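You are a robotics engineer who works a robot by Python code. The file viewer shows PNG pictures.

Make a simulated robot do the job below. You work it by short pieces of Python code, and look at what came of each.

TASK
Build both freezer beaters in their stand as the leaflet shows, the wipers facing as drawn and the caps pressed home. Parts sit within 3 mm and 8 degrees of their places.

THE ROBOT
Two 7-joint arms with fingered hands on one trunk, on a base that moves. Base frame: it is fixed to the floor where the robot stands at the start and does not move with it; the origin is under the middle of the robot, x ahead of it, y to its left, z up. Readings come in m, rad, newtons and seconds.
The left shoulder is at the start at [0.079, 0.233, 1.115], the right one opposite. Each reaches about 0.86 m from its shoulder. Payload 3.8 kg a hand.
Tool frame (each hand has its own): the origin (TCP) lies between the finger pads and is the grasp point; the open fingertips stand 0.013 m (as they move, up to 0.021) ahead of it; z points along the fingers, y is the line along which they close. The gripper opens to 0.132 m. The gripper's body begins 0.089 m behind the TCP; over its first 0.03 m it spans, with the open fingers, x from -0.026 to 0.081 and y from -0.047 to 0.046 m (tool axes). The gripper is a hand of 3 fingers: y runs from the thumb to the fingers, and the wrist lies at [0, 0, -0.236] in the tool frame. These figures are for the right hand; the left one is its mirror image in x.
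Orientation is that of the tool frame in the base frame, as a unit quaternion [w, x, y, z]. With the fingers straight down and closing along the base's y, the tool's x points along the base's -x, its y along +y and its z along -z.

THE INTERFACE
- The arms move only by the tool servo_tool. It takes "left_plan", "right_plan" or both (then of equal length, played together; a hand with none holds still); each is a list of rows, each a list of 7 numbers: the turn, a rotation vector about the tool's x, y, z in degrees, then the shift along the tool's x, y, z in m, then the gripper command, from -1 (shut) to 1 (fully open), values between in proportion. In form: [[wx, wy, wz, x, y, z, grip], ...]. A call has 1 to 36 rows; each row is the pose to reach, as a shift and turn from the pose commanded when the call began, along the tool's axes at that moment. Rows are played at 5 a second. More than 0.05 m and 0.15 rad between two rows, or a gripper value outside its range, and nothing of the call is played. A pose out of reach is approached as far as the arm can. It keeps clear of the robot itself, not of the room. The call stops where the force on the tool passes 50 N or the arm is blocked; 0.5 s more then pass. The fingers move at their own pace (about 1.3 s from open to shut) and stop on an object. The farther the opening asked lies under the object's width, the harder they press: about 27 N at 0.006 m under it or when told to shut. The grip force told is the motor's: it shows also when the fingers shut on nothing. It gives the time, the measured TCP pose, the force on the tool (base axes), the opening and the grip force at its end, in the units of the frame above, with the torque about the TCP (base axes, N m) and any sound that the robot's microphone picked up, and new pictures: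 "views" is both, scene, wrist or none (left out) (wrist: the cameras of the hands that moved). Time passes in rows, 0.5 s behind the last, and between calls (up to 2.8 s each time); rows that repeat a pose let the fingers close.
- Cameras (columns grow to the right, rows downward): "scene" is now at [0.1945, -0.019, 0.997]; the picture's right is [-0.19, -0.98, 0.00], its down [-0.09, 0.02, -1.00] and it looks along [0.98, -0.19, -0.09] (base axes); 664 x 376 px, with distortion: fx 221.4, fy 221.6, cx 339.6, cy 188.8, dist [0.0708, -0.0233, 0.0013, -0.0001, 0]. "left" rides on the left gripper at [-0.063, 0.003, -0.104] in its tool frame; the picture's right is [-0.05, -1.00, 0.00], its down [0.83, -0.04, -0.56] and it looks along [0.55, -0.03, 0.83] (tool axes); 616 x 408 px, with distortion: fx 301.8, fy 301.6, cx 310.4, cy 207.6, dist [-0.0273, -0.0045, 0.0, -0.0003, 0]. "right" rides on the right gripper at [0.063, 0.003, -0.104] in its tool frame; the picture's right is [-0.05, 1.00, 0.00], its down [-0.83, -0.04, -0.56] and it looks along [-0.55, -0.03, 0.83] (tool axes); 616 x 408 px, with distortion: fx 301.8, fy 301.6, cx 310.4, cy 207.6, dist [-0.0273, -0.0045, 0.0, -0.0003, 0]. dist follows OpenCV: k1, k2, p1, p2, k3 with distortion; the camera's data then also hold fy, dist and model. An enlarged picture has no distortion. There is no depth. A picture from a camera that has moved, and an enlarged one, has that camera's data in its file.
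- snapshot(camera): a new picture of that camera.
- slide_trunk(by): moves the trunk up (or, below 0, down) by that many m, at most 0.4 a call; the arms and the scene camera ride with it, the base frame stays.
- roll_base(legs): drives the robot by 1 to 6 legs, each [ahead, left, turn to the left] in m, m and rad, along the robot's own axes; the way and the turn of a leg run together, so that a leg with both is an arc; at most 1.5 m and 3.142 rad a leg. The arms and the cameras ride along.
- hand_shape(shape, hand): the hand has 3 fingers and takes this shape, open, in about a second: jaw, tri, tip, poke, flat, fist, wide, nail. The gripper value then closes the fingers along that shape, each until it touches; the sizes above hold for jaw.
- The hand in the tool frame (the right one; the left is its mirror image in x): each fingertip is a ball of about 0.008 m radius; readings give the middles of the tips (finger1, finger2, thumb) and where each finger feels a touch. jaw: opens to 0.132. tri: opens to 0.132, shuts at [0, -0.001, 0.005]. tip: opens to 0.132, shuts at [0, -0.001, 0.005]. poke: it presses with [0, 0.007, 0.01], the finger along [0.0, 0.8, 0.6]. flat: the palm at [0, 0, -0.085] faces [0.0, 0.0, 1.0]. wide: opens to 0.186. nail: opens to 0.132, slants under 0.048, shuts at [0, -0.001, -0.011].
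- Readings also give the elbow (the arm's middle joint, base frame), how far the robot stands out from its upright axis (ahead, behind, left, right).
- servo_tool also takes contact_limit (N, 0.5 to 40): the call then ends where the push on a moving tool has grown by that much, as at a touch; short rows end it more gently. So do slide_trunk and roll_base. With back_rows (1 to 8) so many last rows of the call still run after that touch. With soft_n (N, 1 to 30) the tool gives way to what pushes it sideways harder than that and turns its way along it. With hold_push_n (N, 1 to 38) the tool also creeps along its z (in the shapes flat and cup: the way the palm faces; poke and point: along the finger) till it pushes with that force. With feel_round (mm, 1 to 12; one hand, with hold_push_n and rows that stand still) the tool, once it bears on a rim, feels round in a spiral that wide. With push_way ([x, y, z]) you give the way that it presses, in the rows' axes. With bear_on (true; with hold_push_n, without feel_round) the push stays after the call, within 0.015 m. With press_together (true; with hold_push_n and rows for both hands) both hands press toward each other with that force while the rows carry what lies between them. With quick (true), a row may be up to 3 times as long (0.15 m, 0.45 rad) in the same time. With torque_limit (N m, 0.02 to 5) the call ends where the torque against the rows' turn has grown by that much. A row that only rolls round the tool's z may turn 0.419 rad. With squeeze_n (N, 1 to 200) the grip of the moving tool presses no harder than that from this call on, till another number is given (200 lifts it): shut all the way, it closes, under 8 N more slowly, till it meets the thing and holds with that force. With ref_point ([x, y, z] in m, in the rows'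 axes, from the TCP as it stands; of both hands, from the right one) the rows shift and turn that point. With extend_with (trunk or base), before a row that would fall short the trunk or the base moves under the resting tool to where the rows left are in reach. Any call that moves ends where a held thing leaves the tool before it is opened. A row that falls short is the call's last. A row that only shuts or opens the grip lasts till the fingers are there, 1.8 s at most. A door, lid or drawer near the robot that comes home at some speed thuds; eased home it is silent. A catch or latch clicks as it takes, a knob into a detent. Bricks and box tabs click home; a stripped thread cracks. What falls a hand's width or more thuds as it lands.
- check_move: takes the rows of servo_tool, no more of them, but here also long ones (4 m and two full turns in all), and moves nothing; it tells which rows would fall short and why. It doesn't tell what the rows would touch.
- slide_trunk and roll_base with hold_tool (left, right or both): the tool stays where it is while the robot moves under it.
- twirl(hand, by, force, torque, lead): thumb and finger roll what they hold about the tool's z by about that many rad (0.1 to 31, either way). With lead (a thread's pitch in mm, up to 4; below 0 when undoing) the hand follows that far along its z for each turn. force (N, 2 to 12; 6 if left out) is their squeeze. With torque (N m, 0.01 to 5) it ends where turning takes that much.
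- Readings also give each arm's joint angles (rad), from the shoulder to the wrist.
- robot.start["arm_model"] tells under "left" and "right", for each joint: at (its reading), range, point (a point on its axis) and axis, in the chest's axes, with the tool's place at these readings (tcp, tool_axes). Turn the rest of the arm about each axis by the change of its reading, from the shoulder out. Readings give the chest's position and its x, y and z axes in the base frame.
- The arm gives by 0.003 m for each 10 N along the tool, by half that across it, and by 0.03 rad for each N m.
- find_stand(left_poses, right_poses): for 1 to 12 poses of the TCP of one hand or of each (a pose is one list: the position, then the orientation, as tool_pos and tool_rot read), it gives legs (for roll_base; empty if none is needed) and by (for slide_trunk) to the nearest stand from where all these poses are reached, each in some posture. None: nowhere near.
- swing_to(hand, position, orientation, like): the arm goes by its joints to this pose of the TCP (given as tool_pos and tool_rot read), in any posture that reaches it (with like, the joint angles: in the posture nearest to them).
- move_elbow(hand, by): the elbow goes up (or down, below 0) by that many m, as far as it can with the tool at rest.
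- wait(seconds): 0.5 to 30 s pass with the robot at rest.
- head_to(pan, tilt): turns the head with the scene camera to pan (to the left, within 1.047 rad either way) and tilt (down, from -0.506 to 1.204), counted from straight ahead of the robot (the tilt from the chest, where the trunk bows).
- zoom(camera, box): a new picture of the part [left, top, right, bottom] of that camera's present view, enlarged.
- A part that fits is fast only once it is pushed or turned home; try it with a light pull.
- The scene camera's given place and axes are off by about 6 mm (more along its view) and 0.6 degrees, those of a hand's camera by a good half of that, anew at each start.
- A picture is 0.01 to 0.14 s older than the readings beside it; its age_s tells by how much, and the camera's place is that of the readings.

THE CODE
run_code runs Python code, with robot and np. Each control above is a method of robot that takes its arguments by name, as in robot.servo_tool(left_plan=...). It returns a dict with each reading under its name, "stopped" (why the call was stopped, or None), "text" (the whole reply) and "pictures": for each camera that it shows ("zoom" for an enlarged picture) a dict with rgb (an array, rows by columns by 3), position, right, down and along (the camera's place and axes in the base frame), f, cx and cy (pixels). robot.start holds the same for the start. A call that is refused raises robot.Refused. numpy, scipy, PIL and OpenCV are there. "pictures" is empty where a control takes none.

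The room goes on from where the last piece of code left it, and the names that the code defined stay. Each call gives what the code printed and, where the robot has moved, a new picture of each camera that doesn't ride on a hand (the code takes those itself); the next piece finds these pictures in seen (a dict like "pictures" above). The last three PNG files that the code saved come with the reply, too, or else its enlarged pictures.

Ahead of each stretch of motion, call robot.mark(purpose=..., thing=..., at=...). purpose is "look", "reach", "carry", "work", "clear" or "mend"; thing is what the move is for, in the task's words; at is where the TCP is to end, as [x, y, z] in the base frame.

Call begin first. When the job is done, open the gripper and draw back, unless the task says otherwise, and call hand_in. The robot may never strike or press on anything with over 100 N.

Request:
begin()

```text
The code runs in /workdir/runs/start0.
time_s: 0.0
left_tool_pos: [0.4897, 0.044, 1.061]
left_tool_rot: [0.0, 0.001, 1.0, 0.0]
left_wrist_force: [0.8, -1.2, 0.9]
left_ft_torque: [0.0, -0.02, 0.01]
left_width: 0.1319
left_grip_force: 0.2
left_shape: jaw
left_fingertips: [[-0.012, 0.0735, 0.0051], [0.0121, 0.074, 0.0048], [0.0006, -0.0749, 0.0039]]
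left_joint angles: [2.238, 0.827, -1.236, 1.532, -1.237, 1.778, -0.318]
left_elbow: [0.3743, 0.3084, 1.2251]
right_tool_pos: [0.2885, -0.235, 1.0753]
right_tool_rot: [0.0, 0.0, 1.0, 0.0]
right_wrist_force: [-0.3, -0.3, -0.4]
right_ft_torque: [0.02, 0.02, 0.01]
right_width: 0.1319
right_grip_force: 0.1
right_shape: jaw
right_fingertips: [[0.0131, 0.0738, 0.005], [-0.0118, 0.0739, 0.0047], [-0.0005, -0.0745, 0.0042]]
right_joint angles: [0.522, 2.327, 0.497, 2.271, -0.663, 1.47, 2.534]
right_elbow: [0.1046, -0.47, 1.3182]
trunk travel left (down, up): [-0.4, 0.082]
robot x, y, heading: [-0.0003, -0.0014, -0.001]
stands out: [0.578, 0.28, 0.374, 0.545]
chest position: [0.0333, -0.0001, 1.1003]
chest axes: [[0.9148, 0.0, -0.4039], [0.0, 1.0, 0.0], [0.4039, 0.0, 0.9148]]
head pan, tilt: [-0.195, 0.091]
at 0 s; pictures: scene
```

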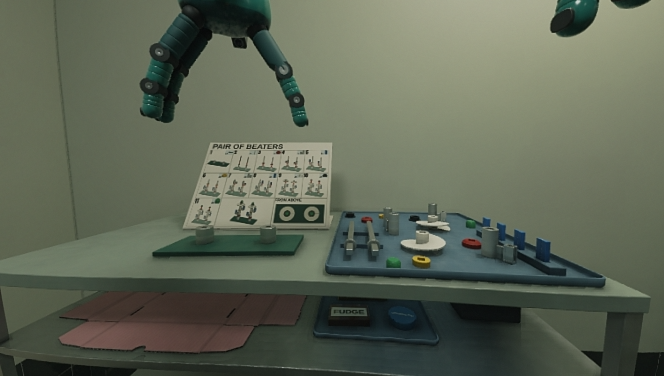

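```python
from PIL import Image
import cv2, json
def sv(p,name):
    Image.fromarray(p['rgb']).save(name)
print({k:(v if k not in('pictures','text') else None) for k,v in robot.start.items()})
p=robot.start['pictures']['scene']; print({k:v for k,v in p.items() if k!='rgb'})
r=robot.zoom(camera='scene',box=[175,135,345,235]); sv(r['pictures']['zoom'],'a.png'); print({k:v for k,v in r['pictures']['zoom'].items() if k!='rgb'}, r['pictures']['zoom']['rgb'].shape)
r=robot.zoom(camera='scene',box=[315,190,475,290]); sv(r['pictures']['zoom'],'b.png')
r=robot.zoom(camera='scene',box=[450,190,610,290]); sv(r['pictures']['zoom'],'c.png')
```

```text
{'stopped': None, 'text': None, 'time_s': 0.0, 'left_tool_pos': [0.4897, 0.044, 1.061], 'left_tool_rot': [0.0, 0.001, 1.0, 0.0], 'left_wrist_force': [0.8, -1.2, 0.9], 'left_ft_torque': [0.0, -0.02, 0.01], 'left_width': 0.1319, 'left_grip_force': 0.2, 'left_shape': 'jaw', 'left_fingertips': [[-0.012, 0.0735, 0.0051], [0.0121, 0.074, 0.0048], [0.0006, -0.0749, 0.0039]], 'left_joint angles': [2.238, 0.827, -1.236, 1.532, -1.237, 1.778, -0.318], 'left_elbow': [0.3743, 0.3084, 1.2251], 'right_tool_pos': [0.2885, -0.235, 1.0753], 'right_tool_rot': [0.0, 0.0, 1.0, 0.0], 'right_wrist_force': [-0.3, -0.3, -0.4], 'right_ft_torque': [0.02, 0.02, 0.01], 'right_width': 0.1319, 'right_grip_force': 0.1, 'right_shape': 'jaw', 'right_fingertips': [[0.0131, 0.0738, 0.005], [-0.0118, 0.0739, 0.0047], [-0.0005, -0.0745, 0.0042]], 'right_joint angles': [0.522, 2.327, 0.497, 2.271, -0.663, 1.47, 2.534], 'right_elbow': [0.1046, -0.47, 1.3182], 'trunk travel left (down, up)': [-0.4, 0.082], 'robot x, y, heading': [-0.0003, -0.0014, -0.001], 'stands out': [0.578, 0.28, 0.374, 0.545], 'chest position': [0.0333, -0.0001, 1.1003], 'chest axes': [[0.9148, 0.0, -0.4039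], [0.0, 1.0, 0.0], [0.4039, 0.0, 0.9148]], 'head pan, tilt': [-0.195, 0.091], 'pictures': None, 'arm_model': {'left': {'at': [2.23681, 0.82711, -1.23499, 1.53188, -1.23691, 1.77849, -0.31713], 'range': [[-1.15192, 2.96706], [-0.40143, 2.56563], [-2.56563, 2.56563], [0.03491, 2.51327], [-2.86234, 2.86234], [-2.00713, 2.00713], [-3.00197, 3.00197]], 'point': [[0.02, 0.1739, 0.0], [0.036, 0.2332, 0.0315], [0.1018, 0.2644, 0.0952], [0.2602, 0.3093, 0.2524], [0.2987, 0.2314, 0.3013], [0.3384, 0.0433, 0.3644], [0.3607, 0.0433, 0.3141]], 'axis': [[0.0, -0.9553, -0.2955], [-0.6178, -0.2324, 0.7512], [-0.6796, -0.3228, -0.6588], [0.7137, -0.0829, -0.6956], [-0.1962, 0.9296, -0.3122], [0.8692, 0.3123, 0.3835], [-0.4037, 0.0003, 0.9149]], 'slides': [False, False, False, False, False, False, False], 'tcp': [0.4339, 0.0433, 0.1482], 'tool_axes': [[-0.9149, -0.0004, -0.4037], [-0.0003, 1.0, -0.0004], [0.4037, -0.0003, -0.9149]]}, 'right': {'at': [0.5215, 2.32635, 0.49777, 2.2712, -0.66235, 1.47009, 2.53404], 'range': [[-1.15192, 2.96706], [-0.40143, 2.56563], [-2.56563, 2.56563], [0.03491, 2.51327], [-2.86234, 2.86234], [-2.00713, 2.00713], [-3.00197, 3.00197]], 'point': [[0.02, -0.1739, 0.0], [0.0302, -0.2421, 0.0026], [0.009, -0.3142, 0.0635], [-0.0243, -0.4694, 0.2267], [0.0346, -0.4001, 0.2676], [0.148, -0.2348, 0.2956], [0.1702, -0.2348, 0.2453]], 'axis': [[0.0, -0.9553, 0.2955], [-0.867, -0.1472, -0.476], [-0.2192, -0.7452, 0.6298], [-0.8071, 0.5011, 0.3121], [0.5604, 0.8166, 0.1381], [-0.7506, 0.5713, -0.3319], [0.4045, 0.0001, -0.9145]], 'slides': [False, False, False, False, False, False, False], 'tcp': [0.2436, -0.2348, 0.0794], 'tool_axes': [[-0.9145, 0.0004, -0.4045], [0.0003, 1.0, 0.0003], [0.4045, 0.0001, -0.9145]]}}}
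{'position': array([ 0.1945, -0.019 ,  0.997 ]), 'right': array([-0.1947, -0.9809,  0.    ]), 'down': array([-0.089 ,  0.0177, -0.9959]), 'along': array([ 0.9768, -0.1939, -0.0907]), 'f': 221.4, 'cx': 339.6, 'cy': 188.8, 'fy': 221.6, 'dist': array([ 0.0708, -0.0233,  0.0013, -0.0001,  0.    ]), 'model': 'radial', 'age_s': 0.109}
{'position': array([ 0.1945, -0.019 ,  0.997 ]), 'right': array([-0.1947, -0.9809,  0.    ]), 'down': array([-0.089 ,  0.0177, -0.9959]), 'along': array([ 0.9768, -0.1939, -0.0907]), 'f': 838.1, 'cx': 623.8, 'cy': 202.7, 'age_s': 0.109} (377, 664, 3)
at 0 s; pictures: a.png, b.png, c.png
```

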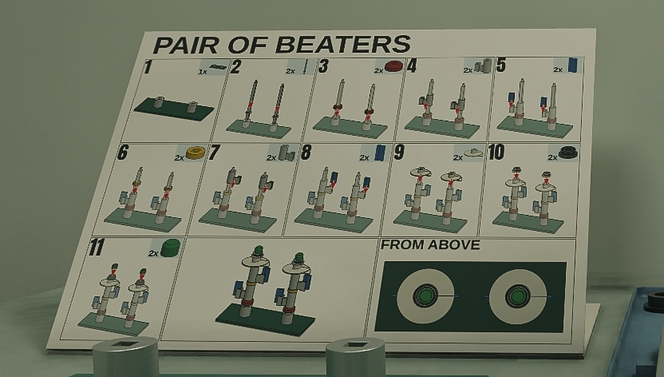

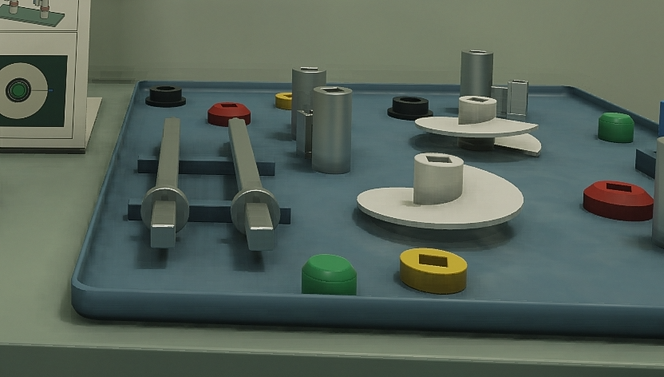

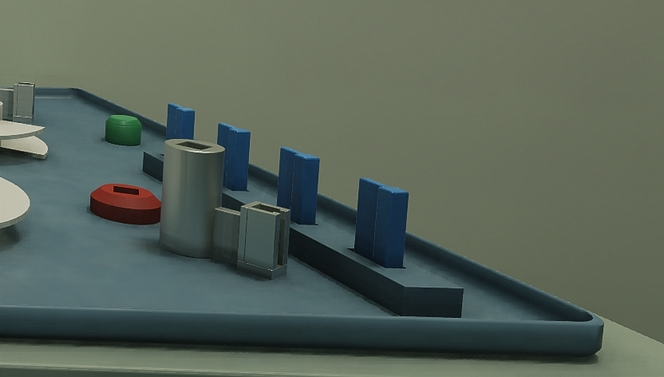

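```python
def zm(cam,box,name,scale=1):
    r=robot.zoom(camera=cam,box=box); p=r['pictures']['zoom']
    im=Image.fromarray(p['rgb'])
    if scale!=1: im=im.resize((int(im.width*scale),int(im.height*scale)),Image.LANCZOS)
    im.save(name); return p
zm('scene',[200,148,268,186],'a.png',2)
zm('scene',[265,148,335,186],'b.png',2)
zm('scene',[185,190,275,230],'c.png',2)
```

```text
at 0 s; pictures: a.png, b.png, c.png
```

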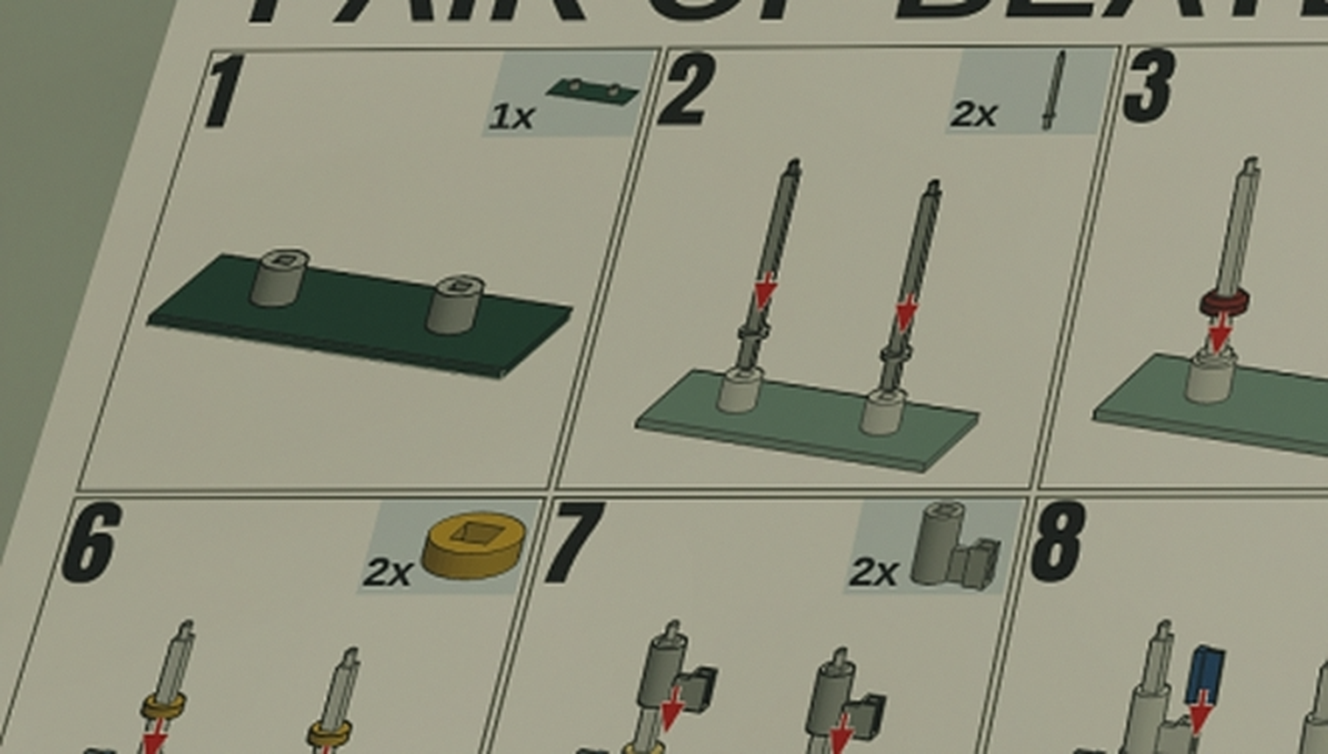

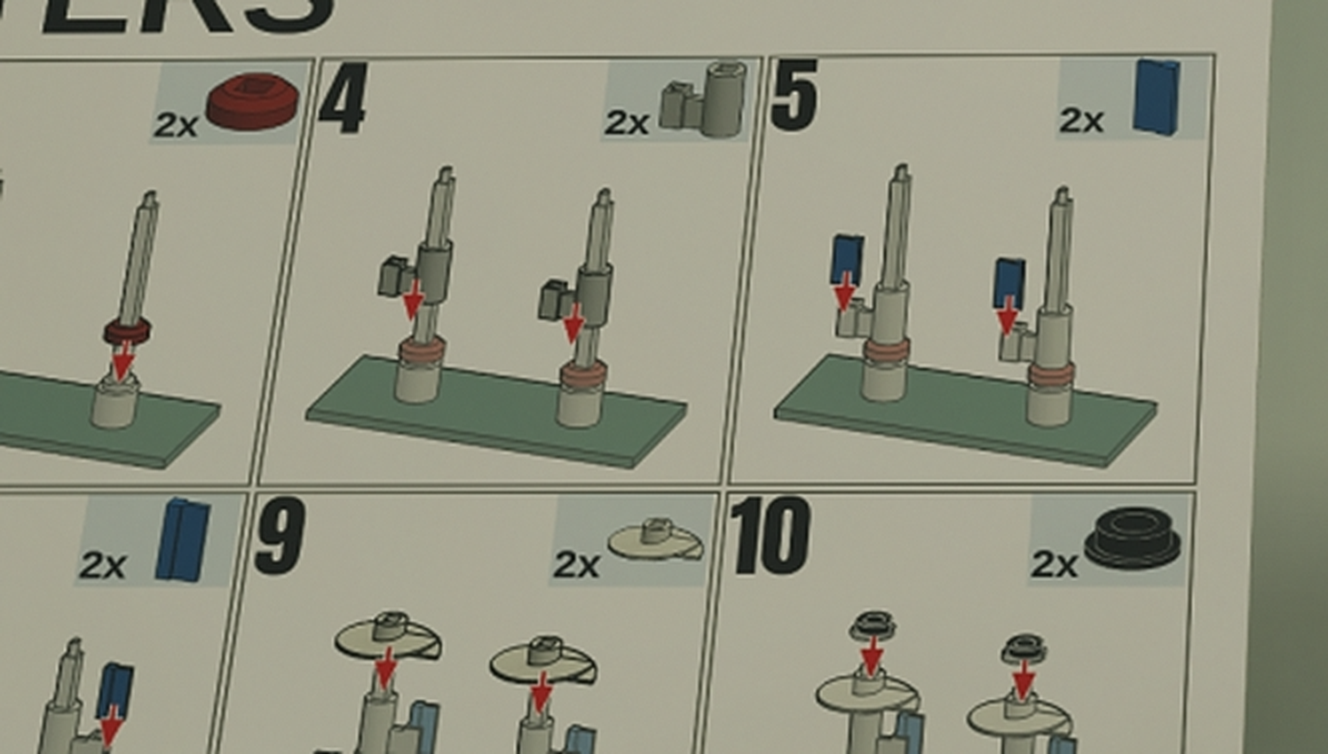

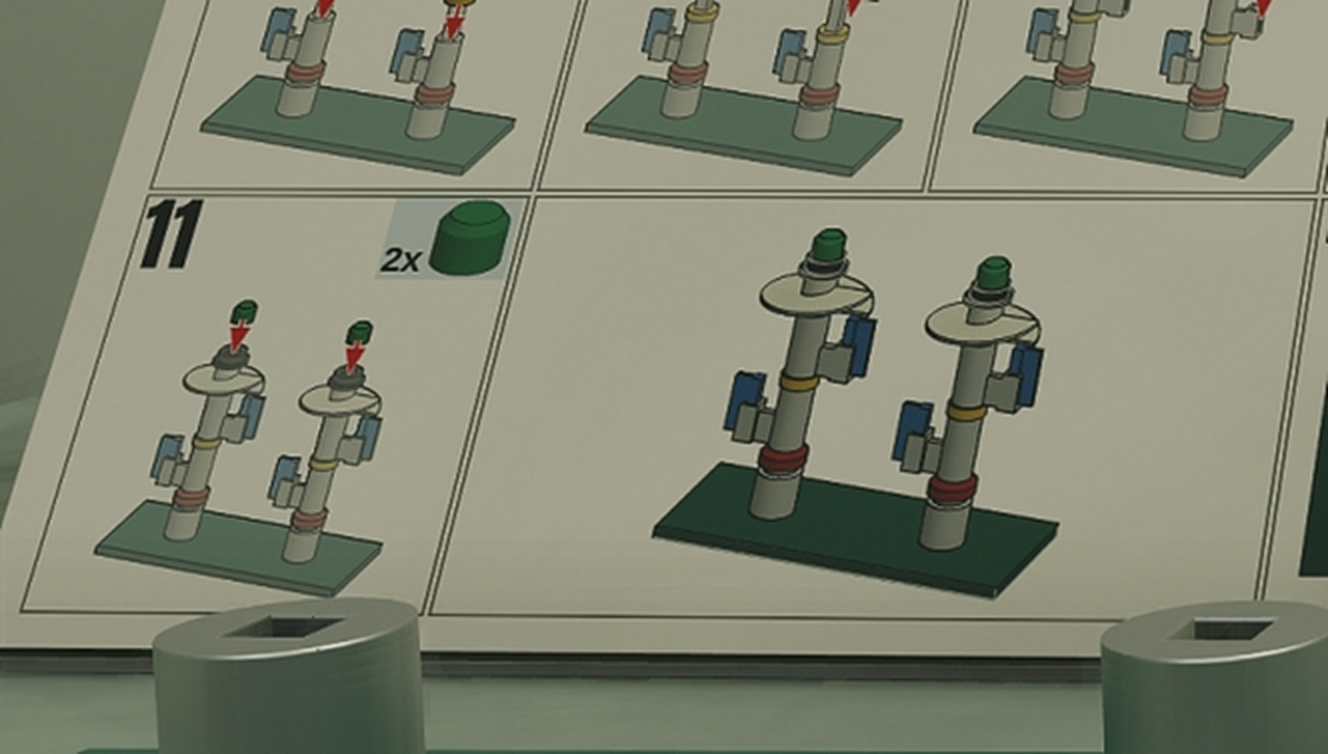

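```python
r=robot.snapshot(camera='left'); pl=r['pictures']['left']; sv(pl,'a.png'); print({k:v for k,v in pl.items() if k!='rgb'})
r=robot.snapshot(camera='right'); pr=r['pictures']['right']; sv(pr,'b.png'); print({k:v for k,v in pr.items() if k!='rgb'})
```

```text
{'position': array([0.5548, 0.0477, 1.1638]), 'right': array([ 5.200e-02, -9.986e-01,  5.000e-04]), 'down': array([-0.831 , -0.043 ,  0.5546]), 'along': array([-0.5539, -0.0292, -0.8321]), 'f': 301.8, 'cx': 310.4, 'cy': 207.6, 'fy': 301.6, 'dist': array([-0.0273, -0.0045,  0.    , -0.0003,  0.    ]), 'model': 'radial', 'age_s': 0.095}
{'position': array([ 0.2257, -0.2316,  1.1788]), 'right': array([5.130e-02, 9.987e-01, 6.000e-04]), 'down': array([ 0.8306, -0.043 ,  0.5552]), 'along': array([ 0.5544, -0.0279, -0.8318]), 'f': 301.8, 'cx': 310.4, 'cy': 207.6, 'fy': 301.6, 'dist': array([-0.0273, -0.0045,  0.    , -0.0003,  0.    ]), 'model': 'radial', 'age_s': 0.117}
at 0 s; pictures: a.png, b.png
```

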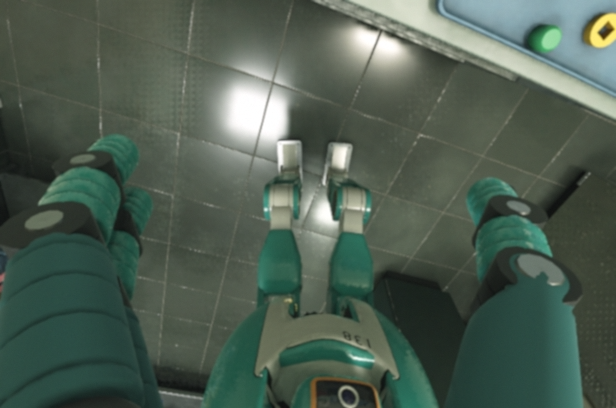

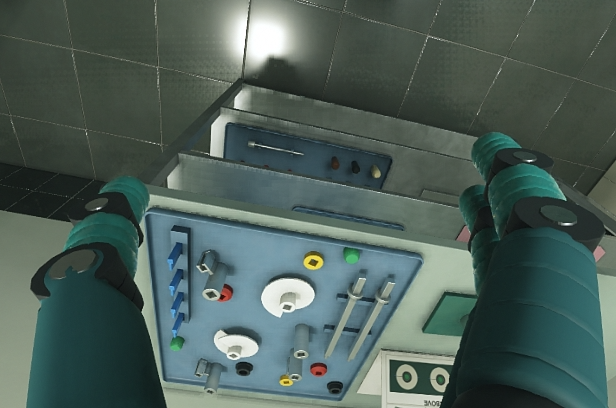

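```python
def zm(cam,box,name=None,scale=1,rot=False):
    r=robot.zoom(camera=cam,box=box); p=r['pictures']['zoom']
    if name:
        im=Image.fromarray(p['rgb'])
        if scale!=1: im=im.resize((int(im.width*scale),int(im.height*scale)),Image.LANCZOS)
        if rot: im=im.rotate(180)
        im.save(name)
    return p
zR1=zm('right',[135,205,285,305],'a.png',2)
zR2=zm('right',[280,235,430,335],'b.png',2)
zm('scene',[265,192,335,230],'c.png',2)
```

```text
at 0 s; pictures: a.png, b.png, c.png
```

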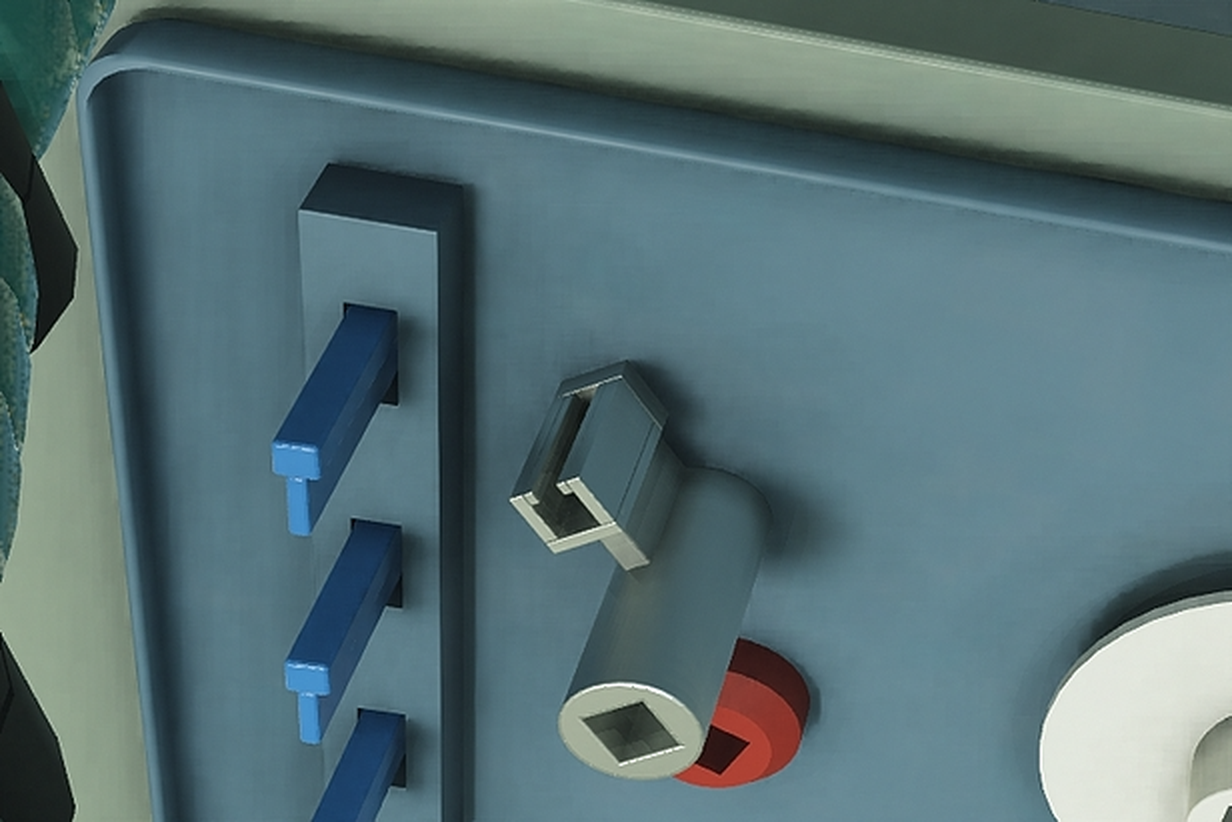

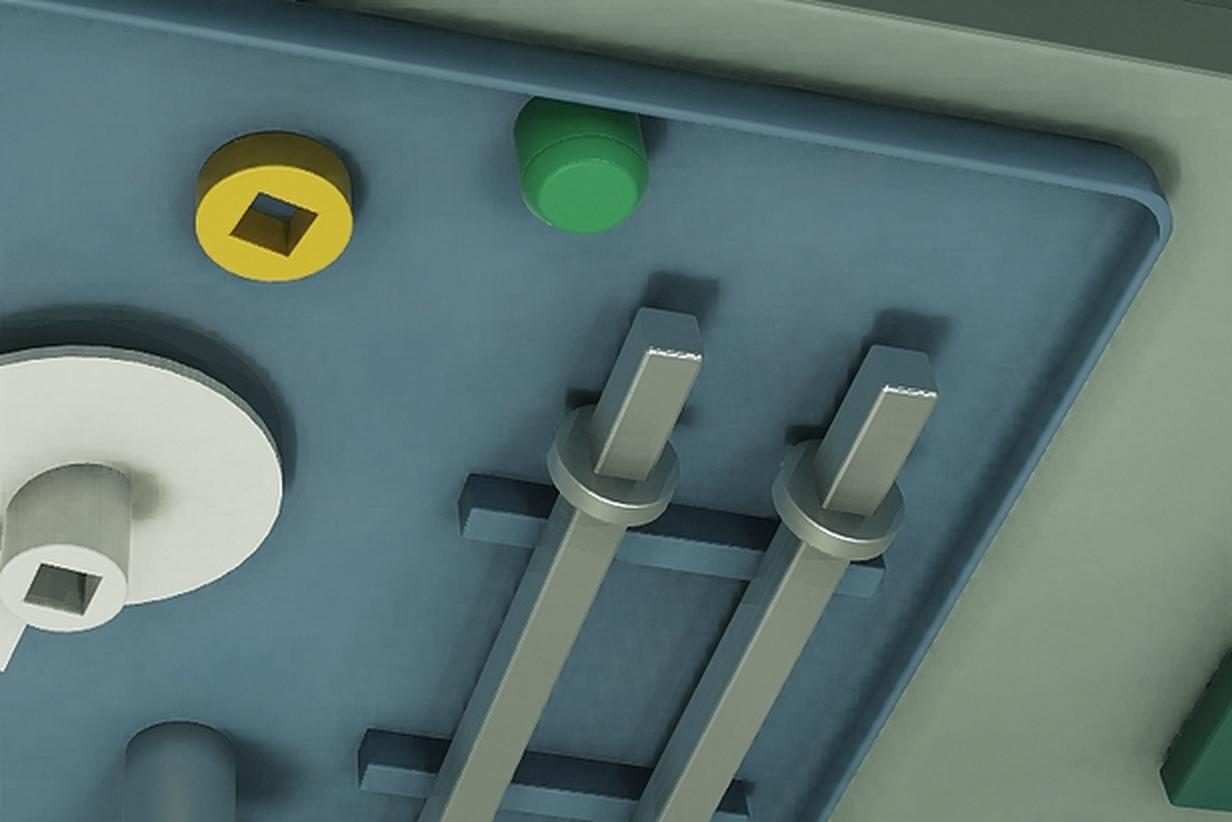

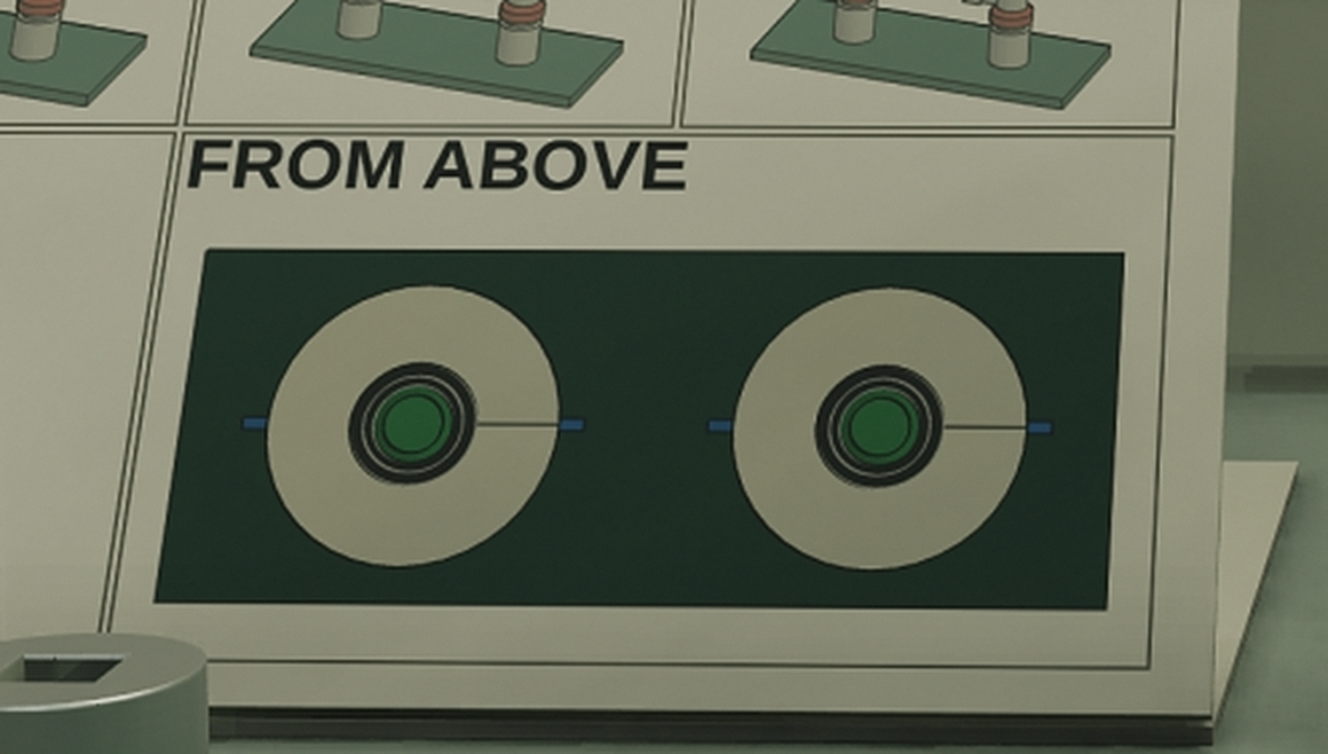

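```python
zR3=zm('right',[145,305,295,405],'a.png',2)
zR4=zm('right',[255,305,405,405],'b.png',2)
zm('scene',[228,195,270,228],'c.png',2)
```

```text
at 0 s; pictures: a.png, b.png, c.png
```

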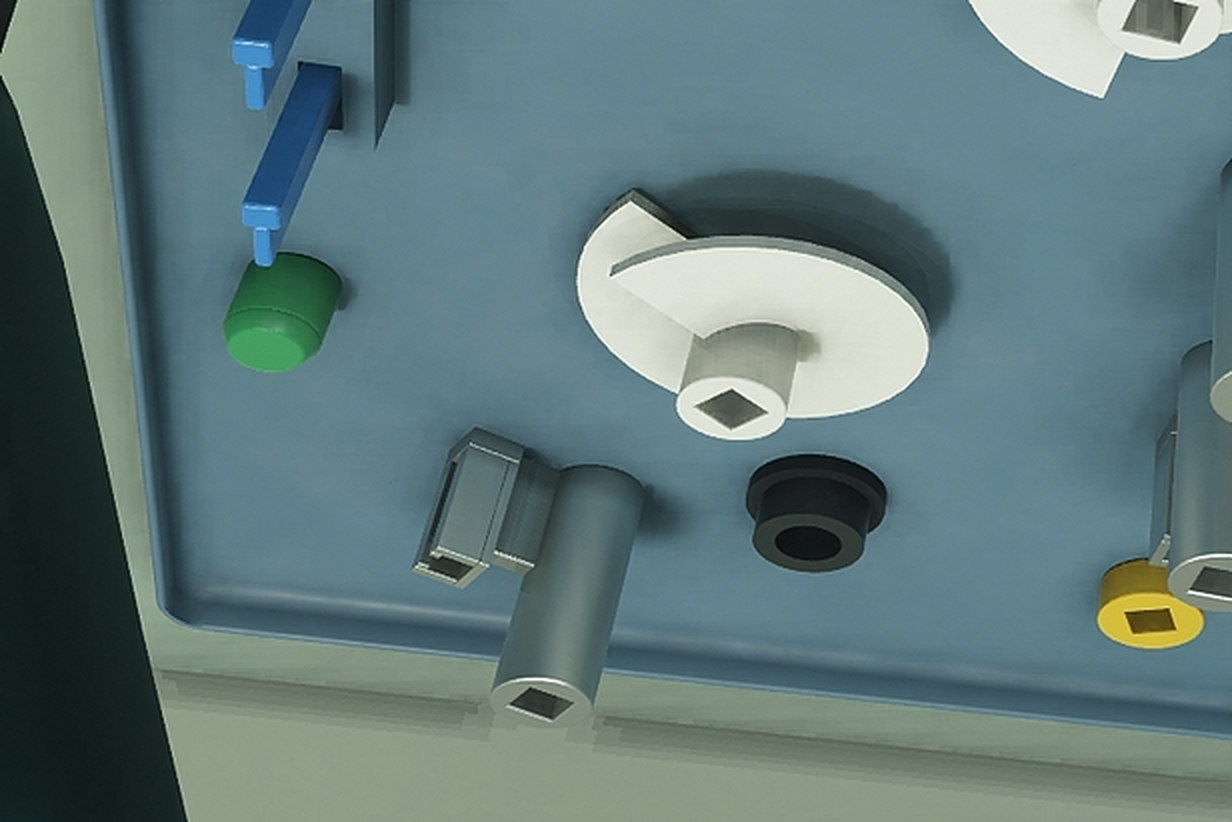

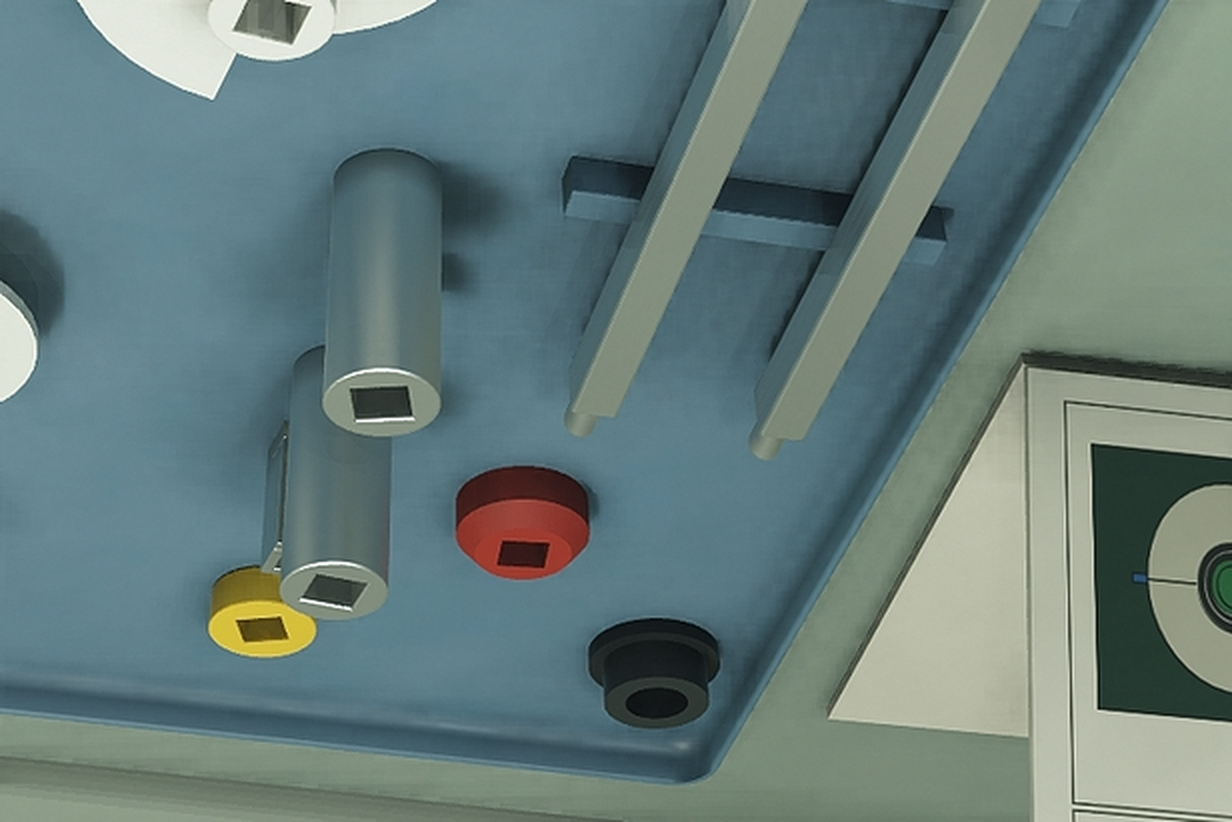

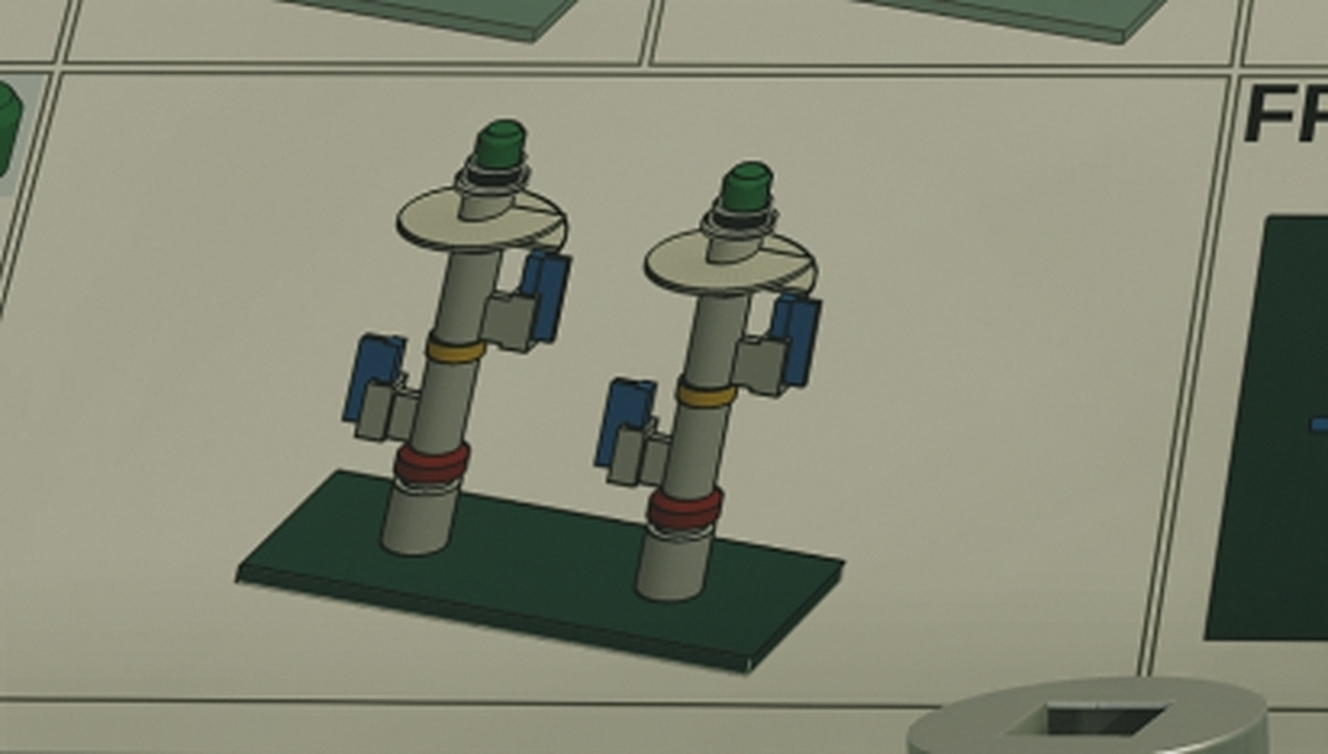

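```python
from scipy.spatial.transform import Rotation as Rot
from scipy.optimize import least_squares
np.set_printoptions(precision=4,suppress=True,linewidth=160)
def ray(p,u,v):
    x=(u-p['cx'])/p['f']; y=(v-p['cy'])/p.get('fy',p['f'])
    if 'dist' in p and p['dist'] is not None:
        K=np.array([[p['f'],0,p['cx']],[0,p.get('fy',p['f']),p['cy']],[0,0,1.]])
        x,y=cv2.undistortPoints(np.array([[[u,v]]],float),K,np.array(p['dist'],float))[0,0]
    d=x*np.array(p['right'])+y*np.array(p['down'])+np.array(p['along'])
    return np.array(p['position'],float),d/np.linalg.norm(d)
def onz(p,u,v,z):
    o,d=ray(p,u,v); return o+d*(z-o[2])/d[2]
def proj(p,X):
    X=np.atleast_2d(X)-p['position']
    z=X@p['along']; x=X@p['right']/z; y=X@p['down']/z
    if 'dist' in p and p['dist'] is not None:
        k1,k2,p1,p2,k3=p['dist']; r2=x*x+y*y; f=1+k1*r2+k2*r2*r2+k3*r2**3
        x,y=x*f+2*p1*x*y+p2*(r2+2*x*x), y*f+p1*(r2+2*y*y)+2*p2*x*y
    return np.c_[p['cx']+p['f']*x,p['cy']+p.get('fy',p['f'])*y]
def tri(obs):
    A=np.zeros((3,3));b=np.zeros(3);rs=[]
    for p,u,v in obs:
        o,d=ray(p,u,v); M=np.eye(3)-np.outer(d,d); A+=M;b+=M@o; rs.append((o,M))
    X=np.linalg.solve(A,b)
    return X,[round(float(np.linalg.norm(M@(X-o))),4) for o,M in rs]
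def h(u,v,s=2): return ((u+.5)/s-.5,(v+.5)/s-.5)
zS1=zm('scene',[335,205,445,275],'a.png',2)
zS2=zm('scene',[450,205,560,275],'b.png',2)
zS3=zm('scene',[145,205,315,275],'c.png',2)
```

```text
at 0 s; pictures: a.png, b.png, c.png
```

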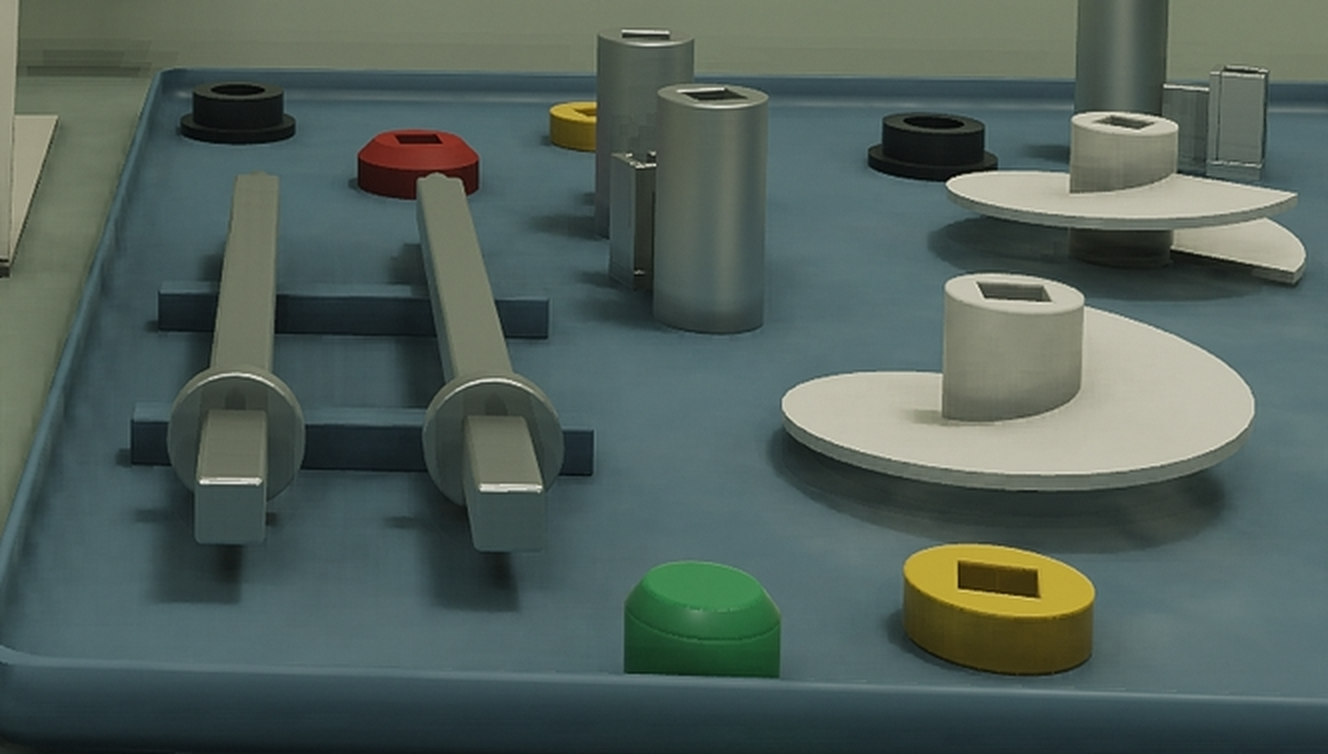

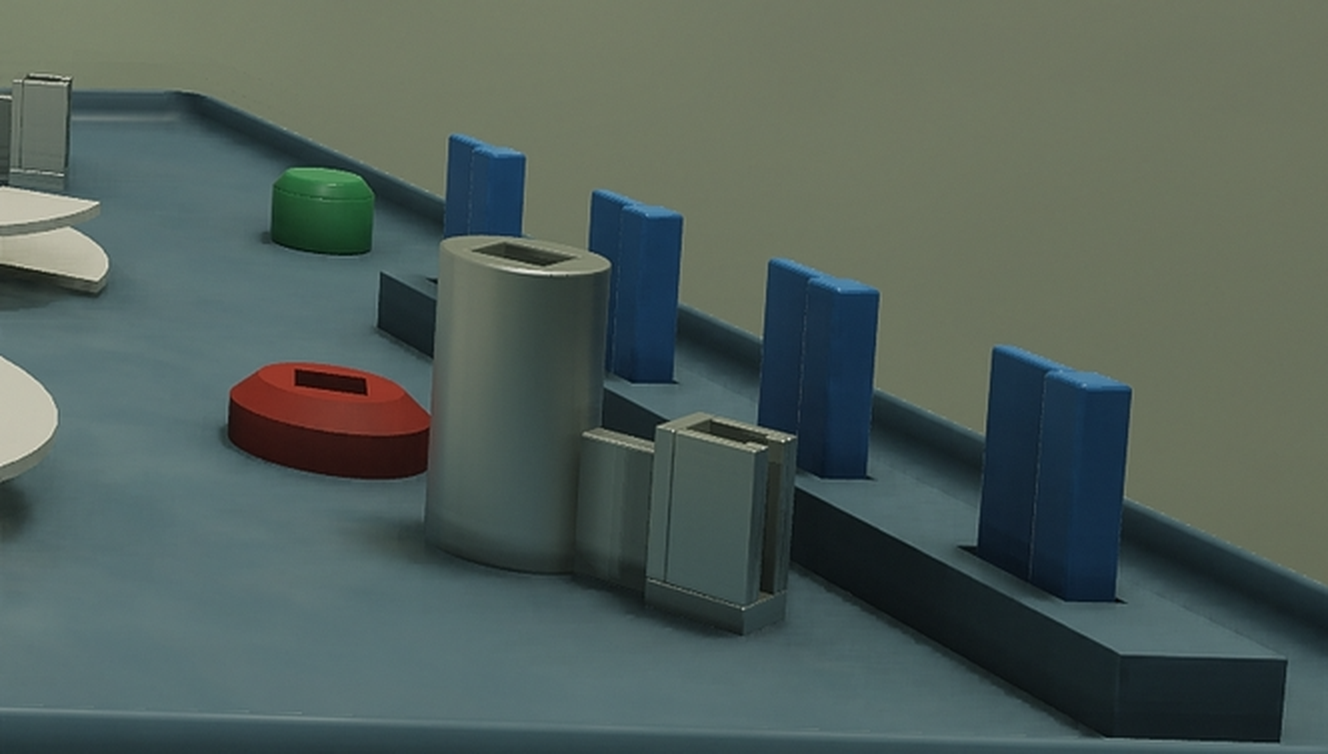

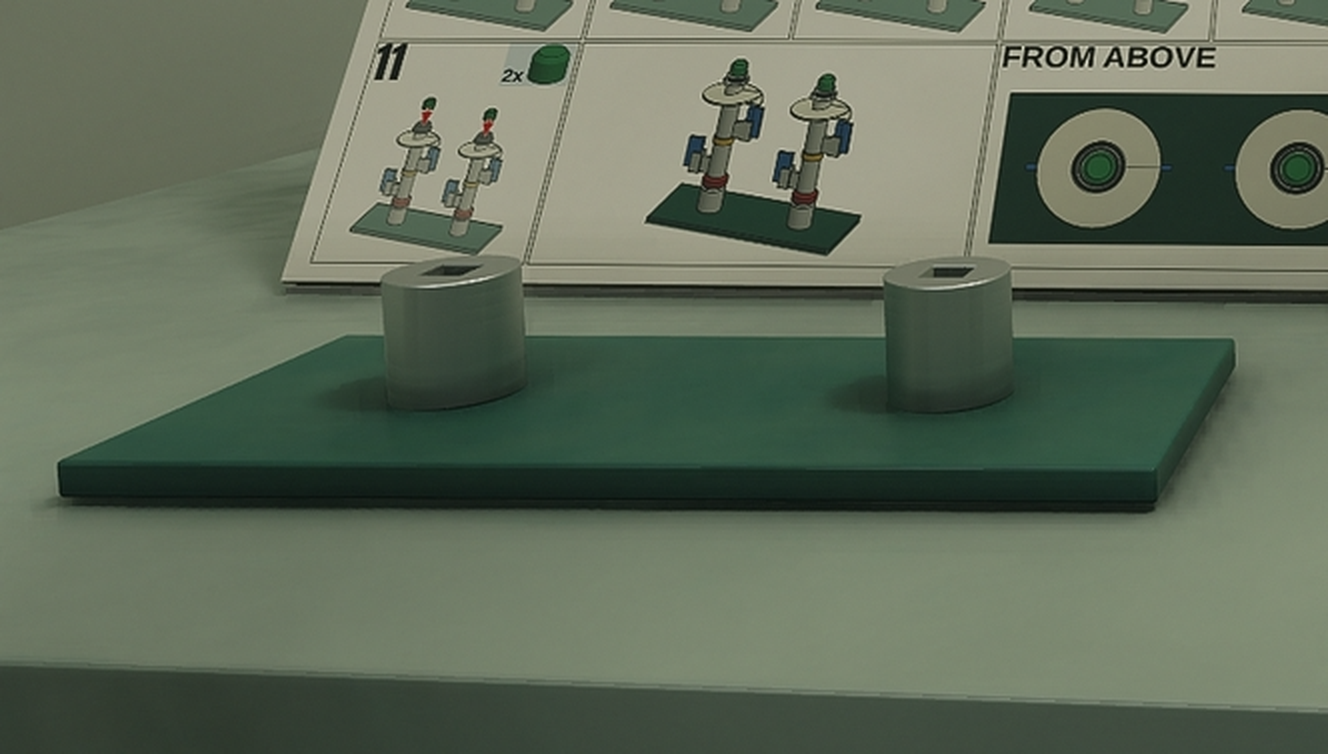

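```python
def O(p,u,v,s=2): return (p,)+h(u,v,s)
pts={
'yellow1':[O(zS1,998,578),O(zR2,274,223)],
'green1':[O(zS1,701,585),O(zR2,588,196)],
'shaftR_end':[O(zS1,510,488),O(zR2,675,354)],
'shaftL_end':[O(zS1,230,482),O(zR2,910,391)],
'aug1':[O(zS1,1014,292),O(zR2,63,588)],
'aug2':[O(zS1,1125,122),O(zR3,731,408)],
'hub1(near mid)':[O(zS1,713,95),O(zR4,382,402)],
'hub2(far mid)':[O(zS1,645,36),O(zR4,334,590)],
'hub3(near right)':[O(zS2,525,254),O(zR1,631,731)],
'red1(far)':[O(zS1,419,138),O(zR4,523,554)],
'black1(left)':[O(zS1,238,90),O(zR4,657,702)],
'black2':[O(zS1,933,122),O(zR3,808,542)],
'green2':[O(zS2,323,175),O(zR3,270,350)],
'wip1':[O(zS2,1088,378),O(zR1,296,461)],
'wip2':[O(zS2,843,285),O(zR1,307,677)],
'wip3':[O(zS2,652,211),O(zR3,253,52)],
'wip4':[O(zS2,498,151),O(zR3,261,215)],
'shaftRtip':[O(zS1,441,179),O(zR4,595,416)],
'shaftLtip':[O(zS1,257,176),O(zR4,783,439)],
}
P0={}
for k,o in pts.items():
    X,e=tri(o); P0[k]=X; print(k,X,e)
```

```text
yellow1 [ 0.5604 -0.2446  0.8309] [0.0012, 0.0012]
green1 [ 0.5493 -0.1847  0.8388] [0.0008, 0.0008]
shaftR_end [ 0.59   -0.167   0.8414] [0.0008, 0.0008]
shaftL_end [ 0.6042 -0.1193  0.8406] [0.0005, 0.0005]
aug1 [ 0.6326 -0.2908  0.8583] [0.0011, 0.0011]
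aug2 [ 0.7698 -0.4075  0.8598] [0.0012, 0.0012]
hub1(near mid) [ 0.7412 -0.275   0.8779] [0.0008, 0.0008]
hub2(far mid) [ 0.8222 -0.2922  0.8778] [0.0007, 0.0007]
hub3(near right) [ 0.5714 -0.3975  0.879 ] [0.0017, 0.0017]
red1(far) [ 0.8882 -0.2479  0.8363] [0.0009, 0.0009]
black1(left) [ 0.9733 -0.212   0.8357] [0.0009, 0.0009]
black2 [ 0.8746 -0.4115  0.8374] [0.0011, 0.0011]
green2 [ 0.7642 -0.5248  0.844 ] [0.002, 0.002]
wip1 [ 0.5069 -0.4417  0.8732] [0.0021, 0.0021]
wip2 [ 0.5606 -0.4565  0.873 ] [0.0019, 0.0019]
wip3 [ 0.614  -0.471   0.8732] [0.0017, 0.0017]
wip4 [ 0.6677 -0.4858  0.8733] [0.0015, 0.0015]
shaftRtip [ 0.8083 -0.2275  0.8436] [0.0013, 0.0013]
shaftLtip [ 0.8229 -0.18    0.843 ] [0.001, 0.001]
at 0 s; pictures: none, as the robot has not moved
```

```python
print('stand FR top',tri([O(zS3,1157,470),O(zR2,1170,805)]))
print('stand FR bot',tri([O(zS3,1155,508),O(zR2,1161,772)]))
print('rack corner top',tri([O(zS2,1119,655),O(zR1,438,231)]))
print('rack corner bot',tri([O(zS2,1115,737),O(zR1,464,184)]))
print('rack corner top2',tri([O(zS2,1285,659),O(zR1,299,210)]))
print('rail near top R',tri([O(zS1,594,430),O(zR2,460,506)]))
print('rail near bot R',tri([O(zS1,593,474),O(zR2,471,475)]))
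print('rail far top R',tri([O(zS1,549,306),O(zR4,564,190)]))
print('rail far bot R',tri([O(zS1,548,338),O(zR4,571,157)]))
for z in (0.825,0.828,0.83):
    print(z,[onz(*O(zS3,u,v),z) for u,v in [(60,461),(1157,470),(1234,339),(347,336)]])
for z in (0.855,0.86,0.865):
    print(z,[onz(*O(zS3,u,v),z) for u,v in [(452,270),(948,273)]])
zR5=zm('right',[380,280,500,408],'a.png',2)
zS4=zm('scene',[188,218,222,246],'b.png',2)
zS5=zm('scene',[251,218,285,246],'c.png',2)
```

```text
stand FR top (array([ 0.8685, -0.0061,  0.7541]), [0.0084, 0.0084])
stand FR bot (array([ 0.8733, -0.0042,  0.7389]), [0.0098, 0.0098])
rack corner top (array([ 0.4867, -0.4242,  0.8366]), [0.0024, 0.0024])
rack corner bot (array([ 0.4859, -0.4236,  0.8238]), [0.0024, 0.0024])
rack corner top2 (array([ 0.4804, -0.4473,  0.8368]), [0.0025, 0.0025])
rail near top R (array([ 0.6495, -0.208 ,  0.8283]), [0.0, 0.0])
rail near bot R (array([ 0.6468, -0.2058,  0.821 ]), [0.0012, 0.0012])
rail far top R (array([ 0.7393, -0.2324,  0.8276]), [0.0008, 0.0008])
rail far bot R (array([ 0.7355, -0.2305,  0.8211]), [0.001, 0.001])
0.825 [array([0.7207, 0.269 , 0.825 ]), array([ 0.6581, -0.0136,  0.825 ]), array([ 0.7703, -0.0373,  0.825 ]), array([0.8296, 0.2446, 0.825 ])]
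0.828 [array([0.7115, 0.264 , 0.828 ]), array([ 0.65  , -0.0136,  0.828 ]), array([ 0.7603, -0.037 ,  0.828 ]), array([0.8185, 0.24  , 0.828 ])]
0.83 [array([0.7054, 0.2606, 0.83  ]), array([ 0.6446, -0.0137,  0.83  ]), array([ 0.7536, -0.0368,  0.83  ]), array([0.8112, 0.2369, 0.83  ])]
0.855 [array([0.7885, 0.1975, 0.855 ]), array([0.7553, 0.0485, 0.855 ])]
0.86 [array([0.7676, 0.1899, 0.86  ]), array([0.7356, 0.0462, 0.86  ])]
0.865 [array([0.7467, 0.1823, 0.865 ]), array([0.7158, 0.0438, 0.865 ])]
at 0 s; pictures: a.png, b.png, c.png
```

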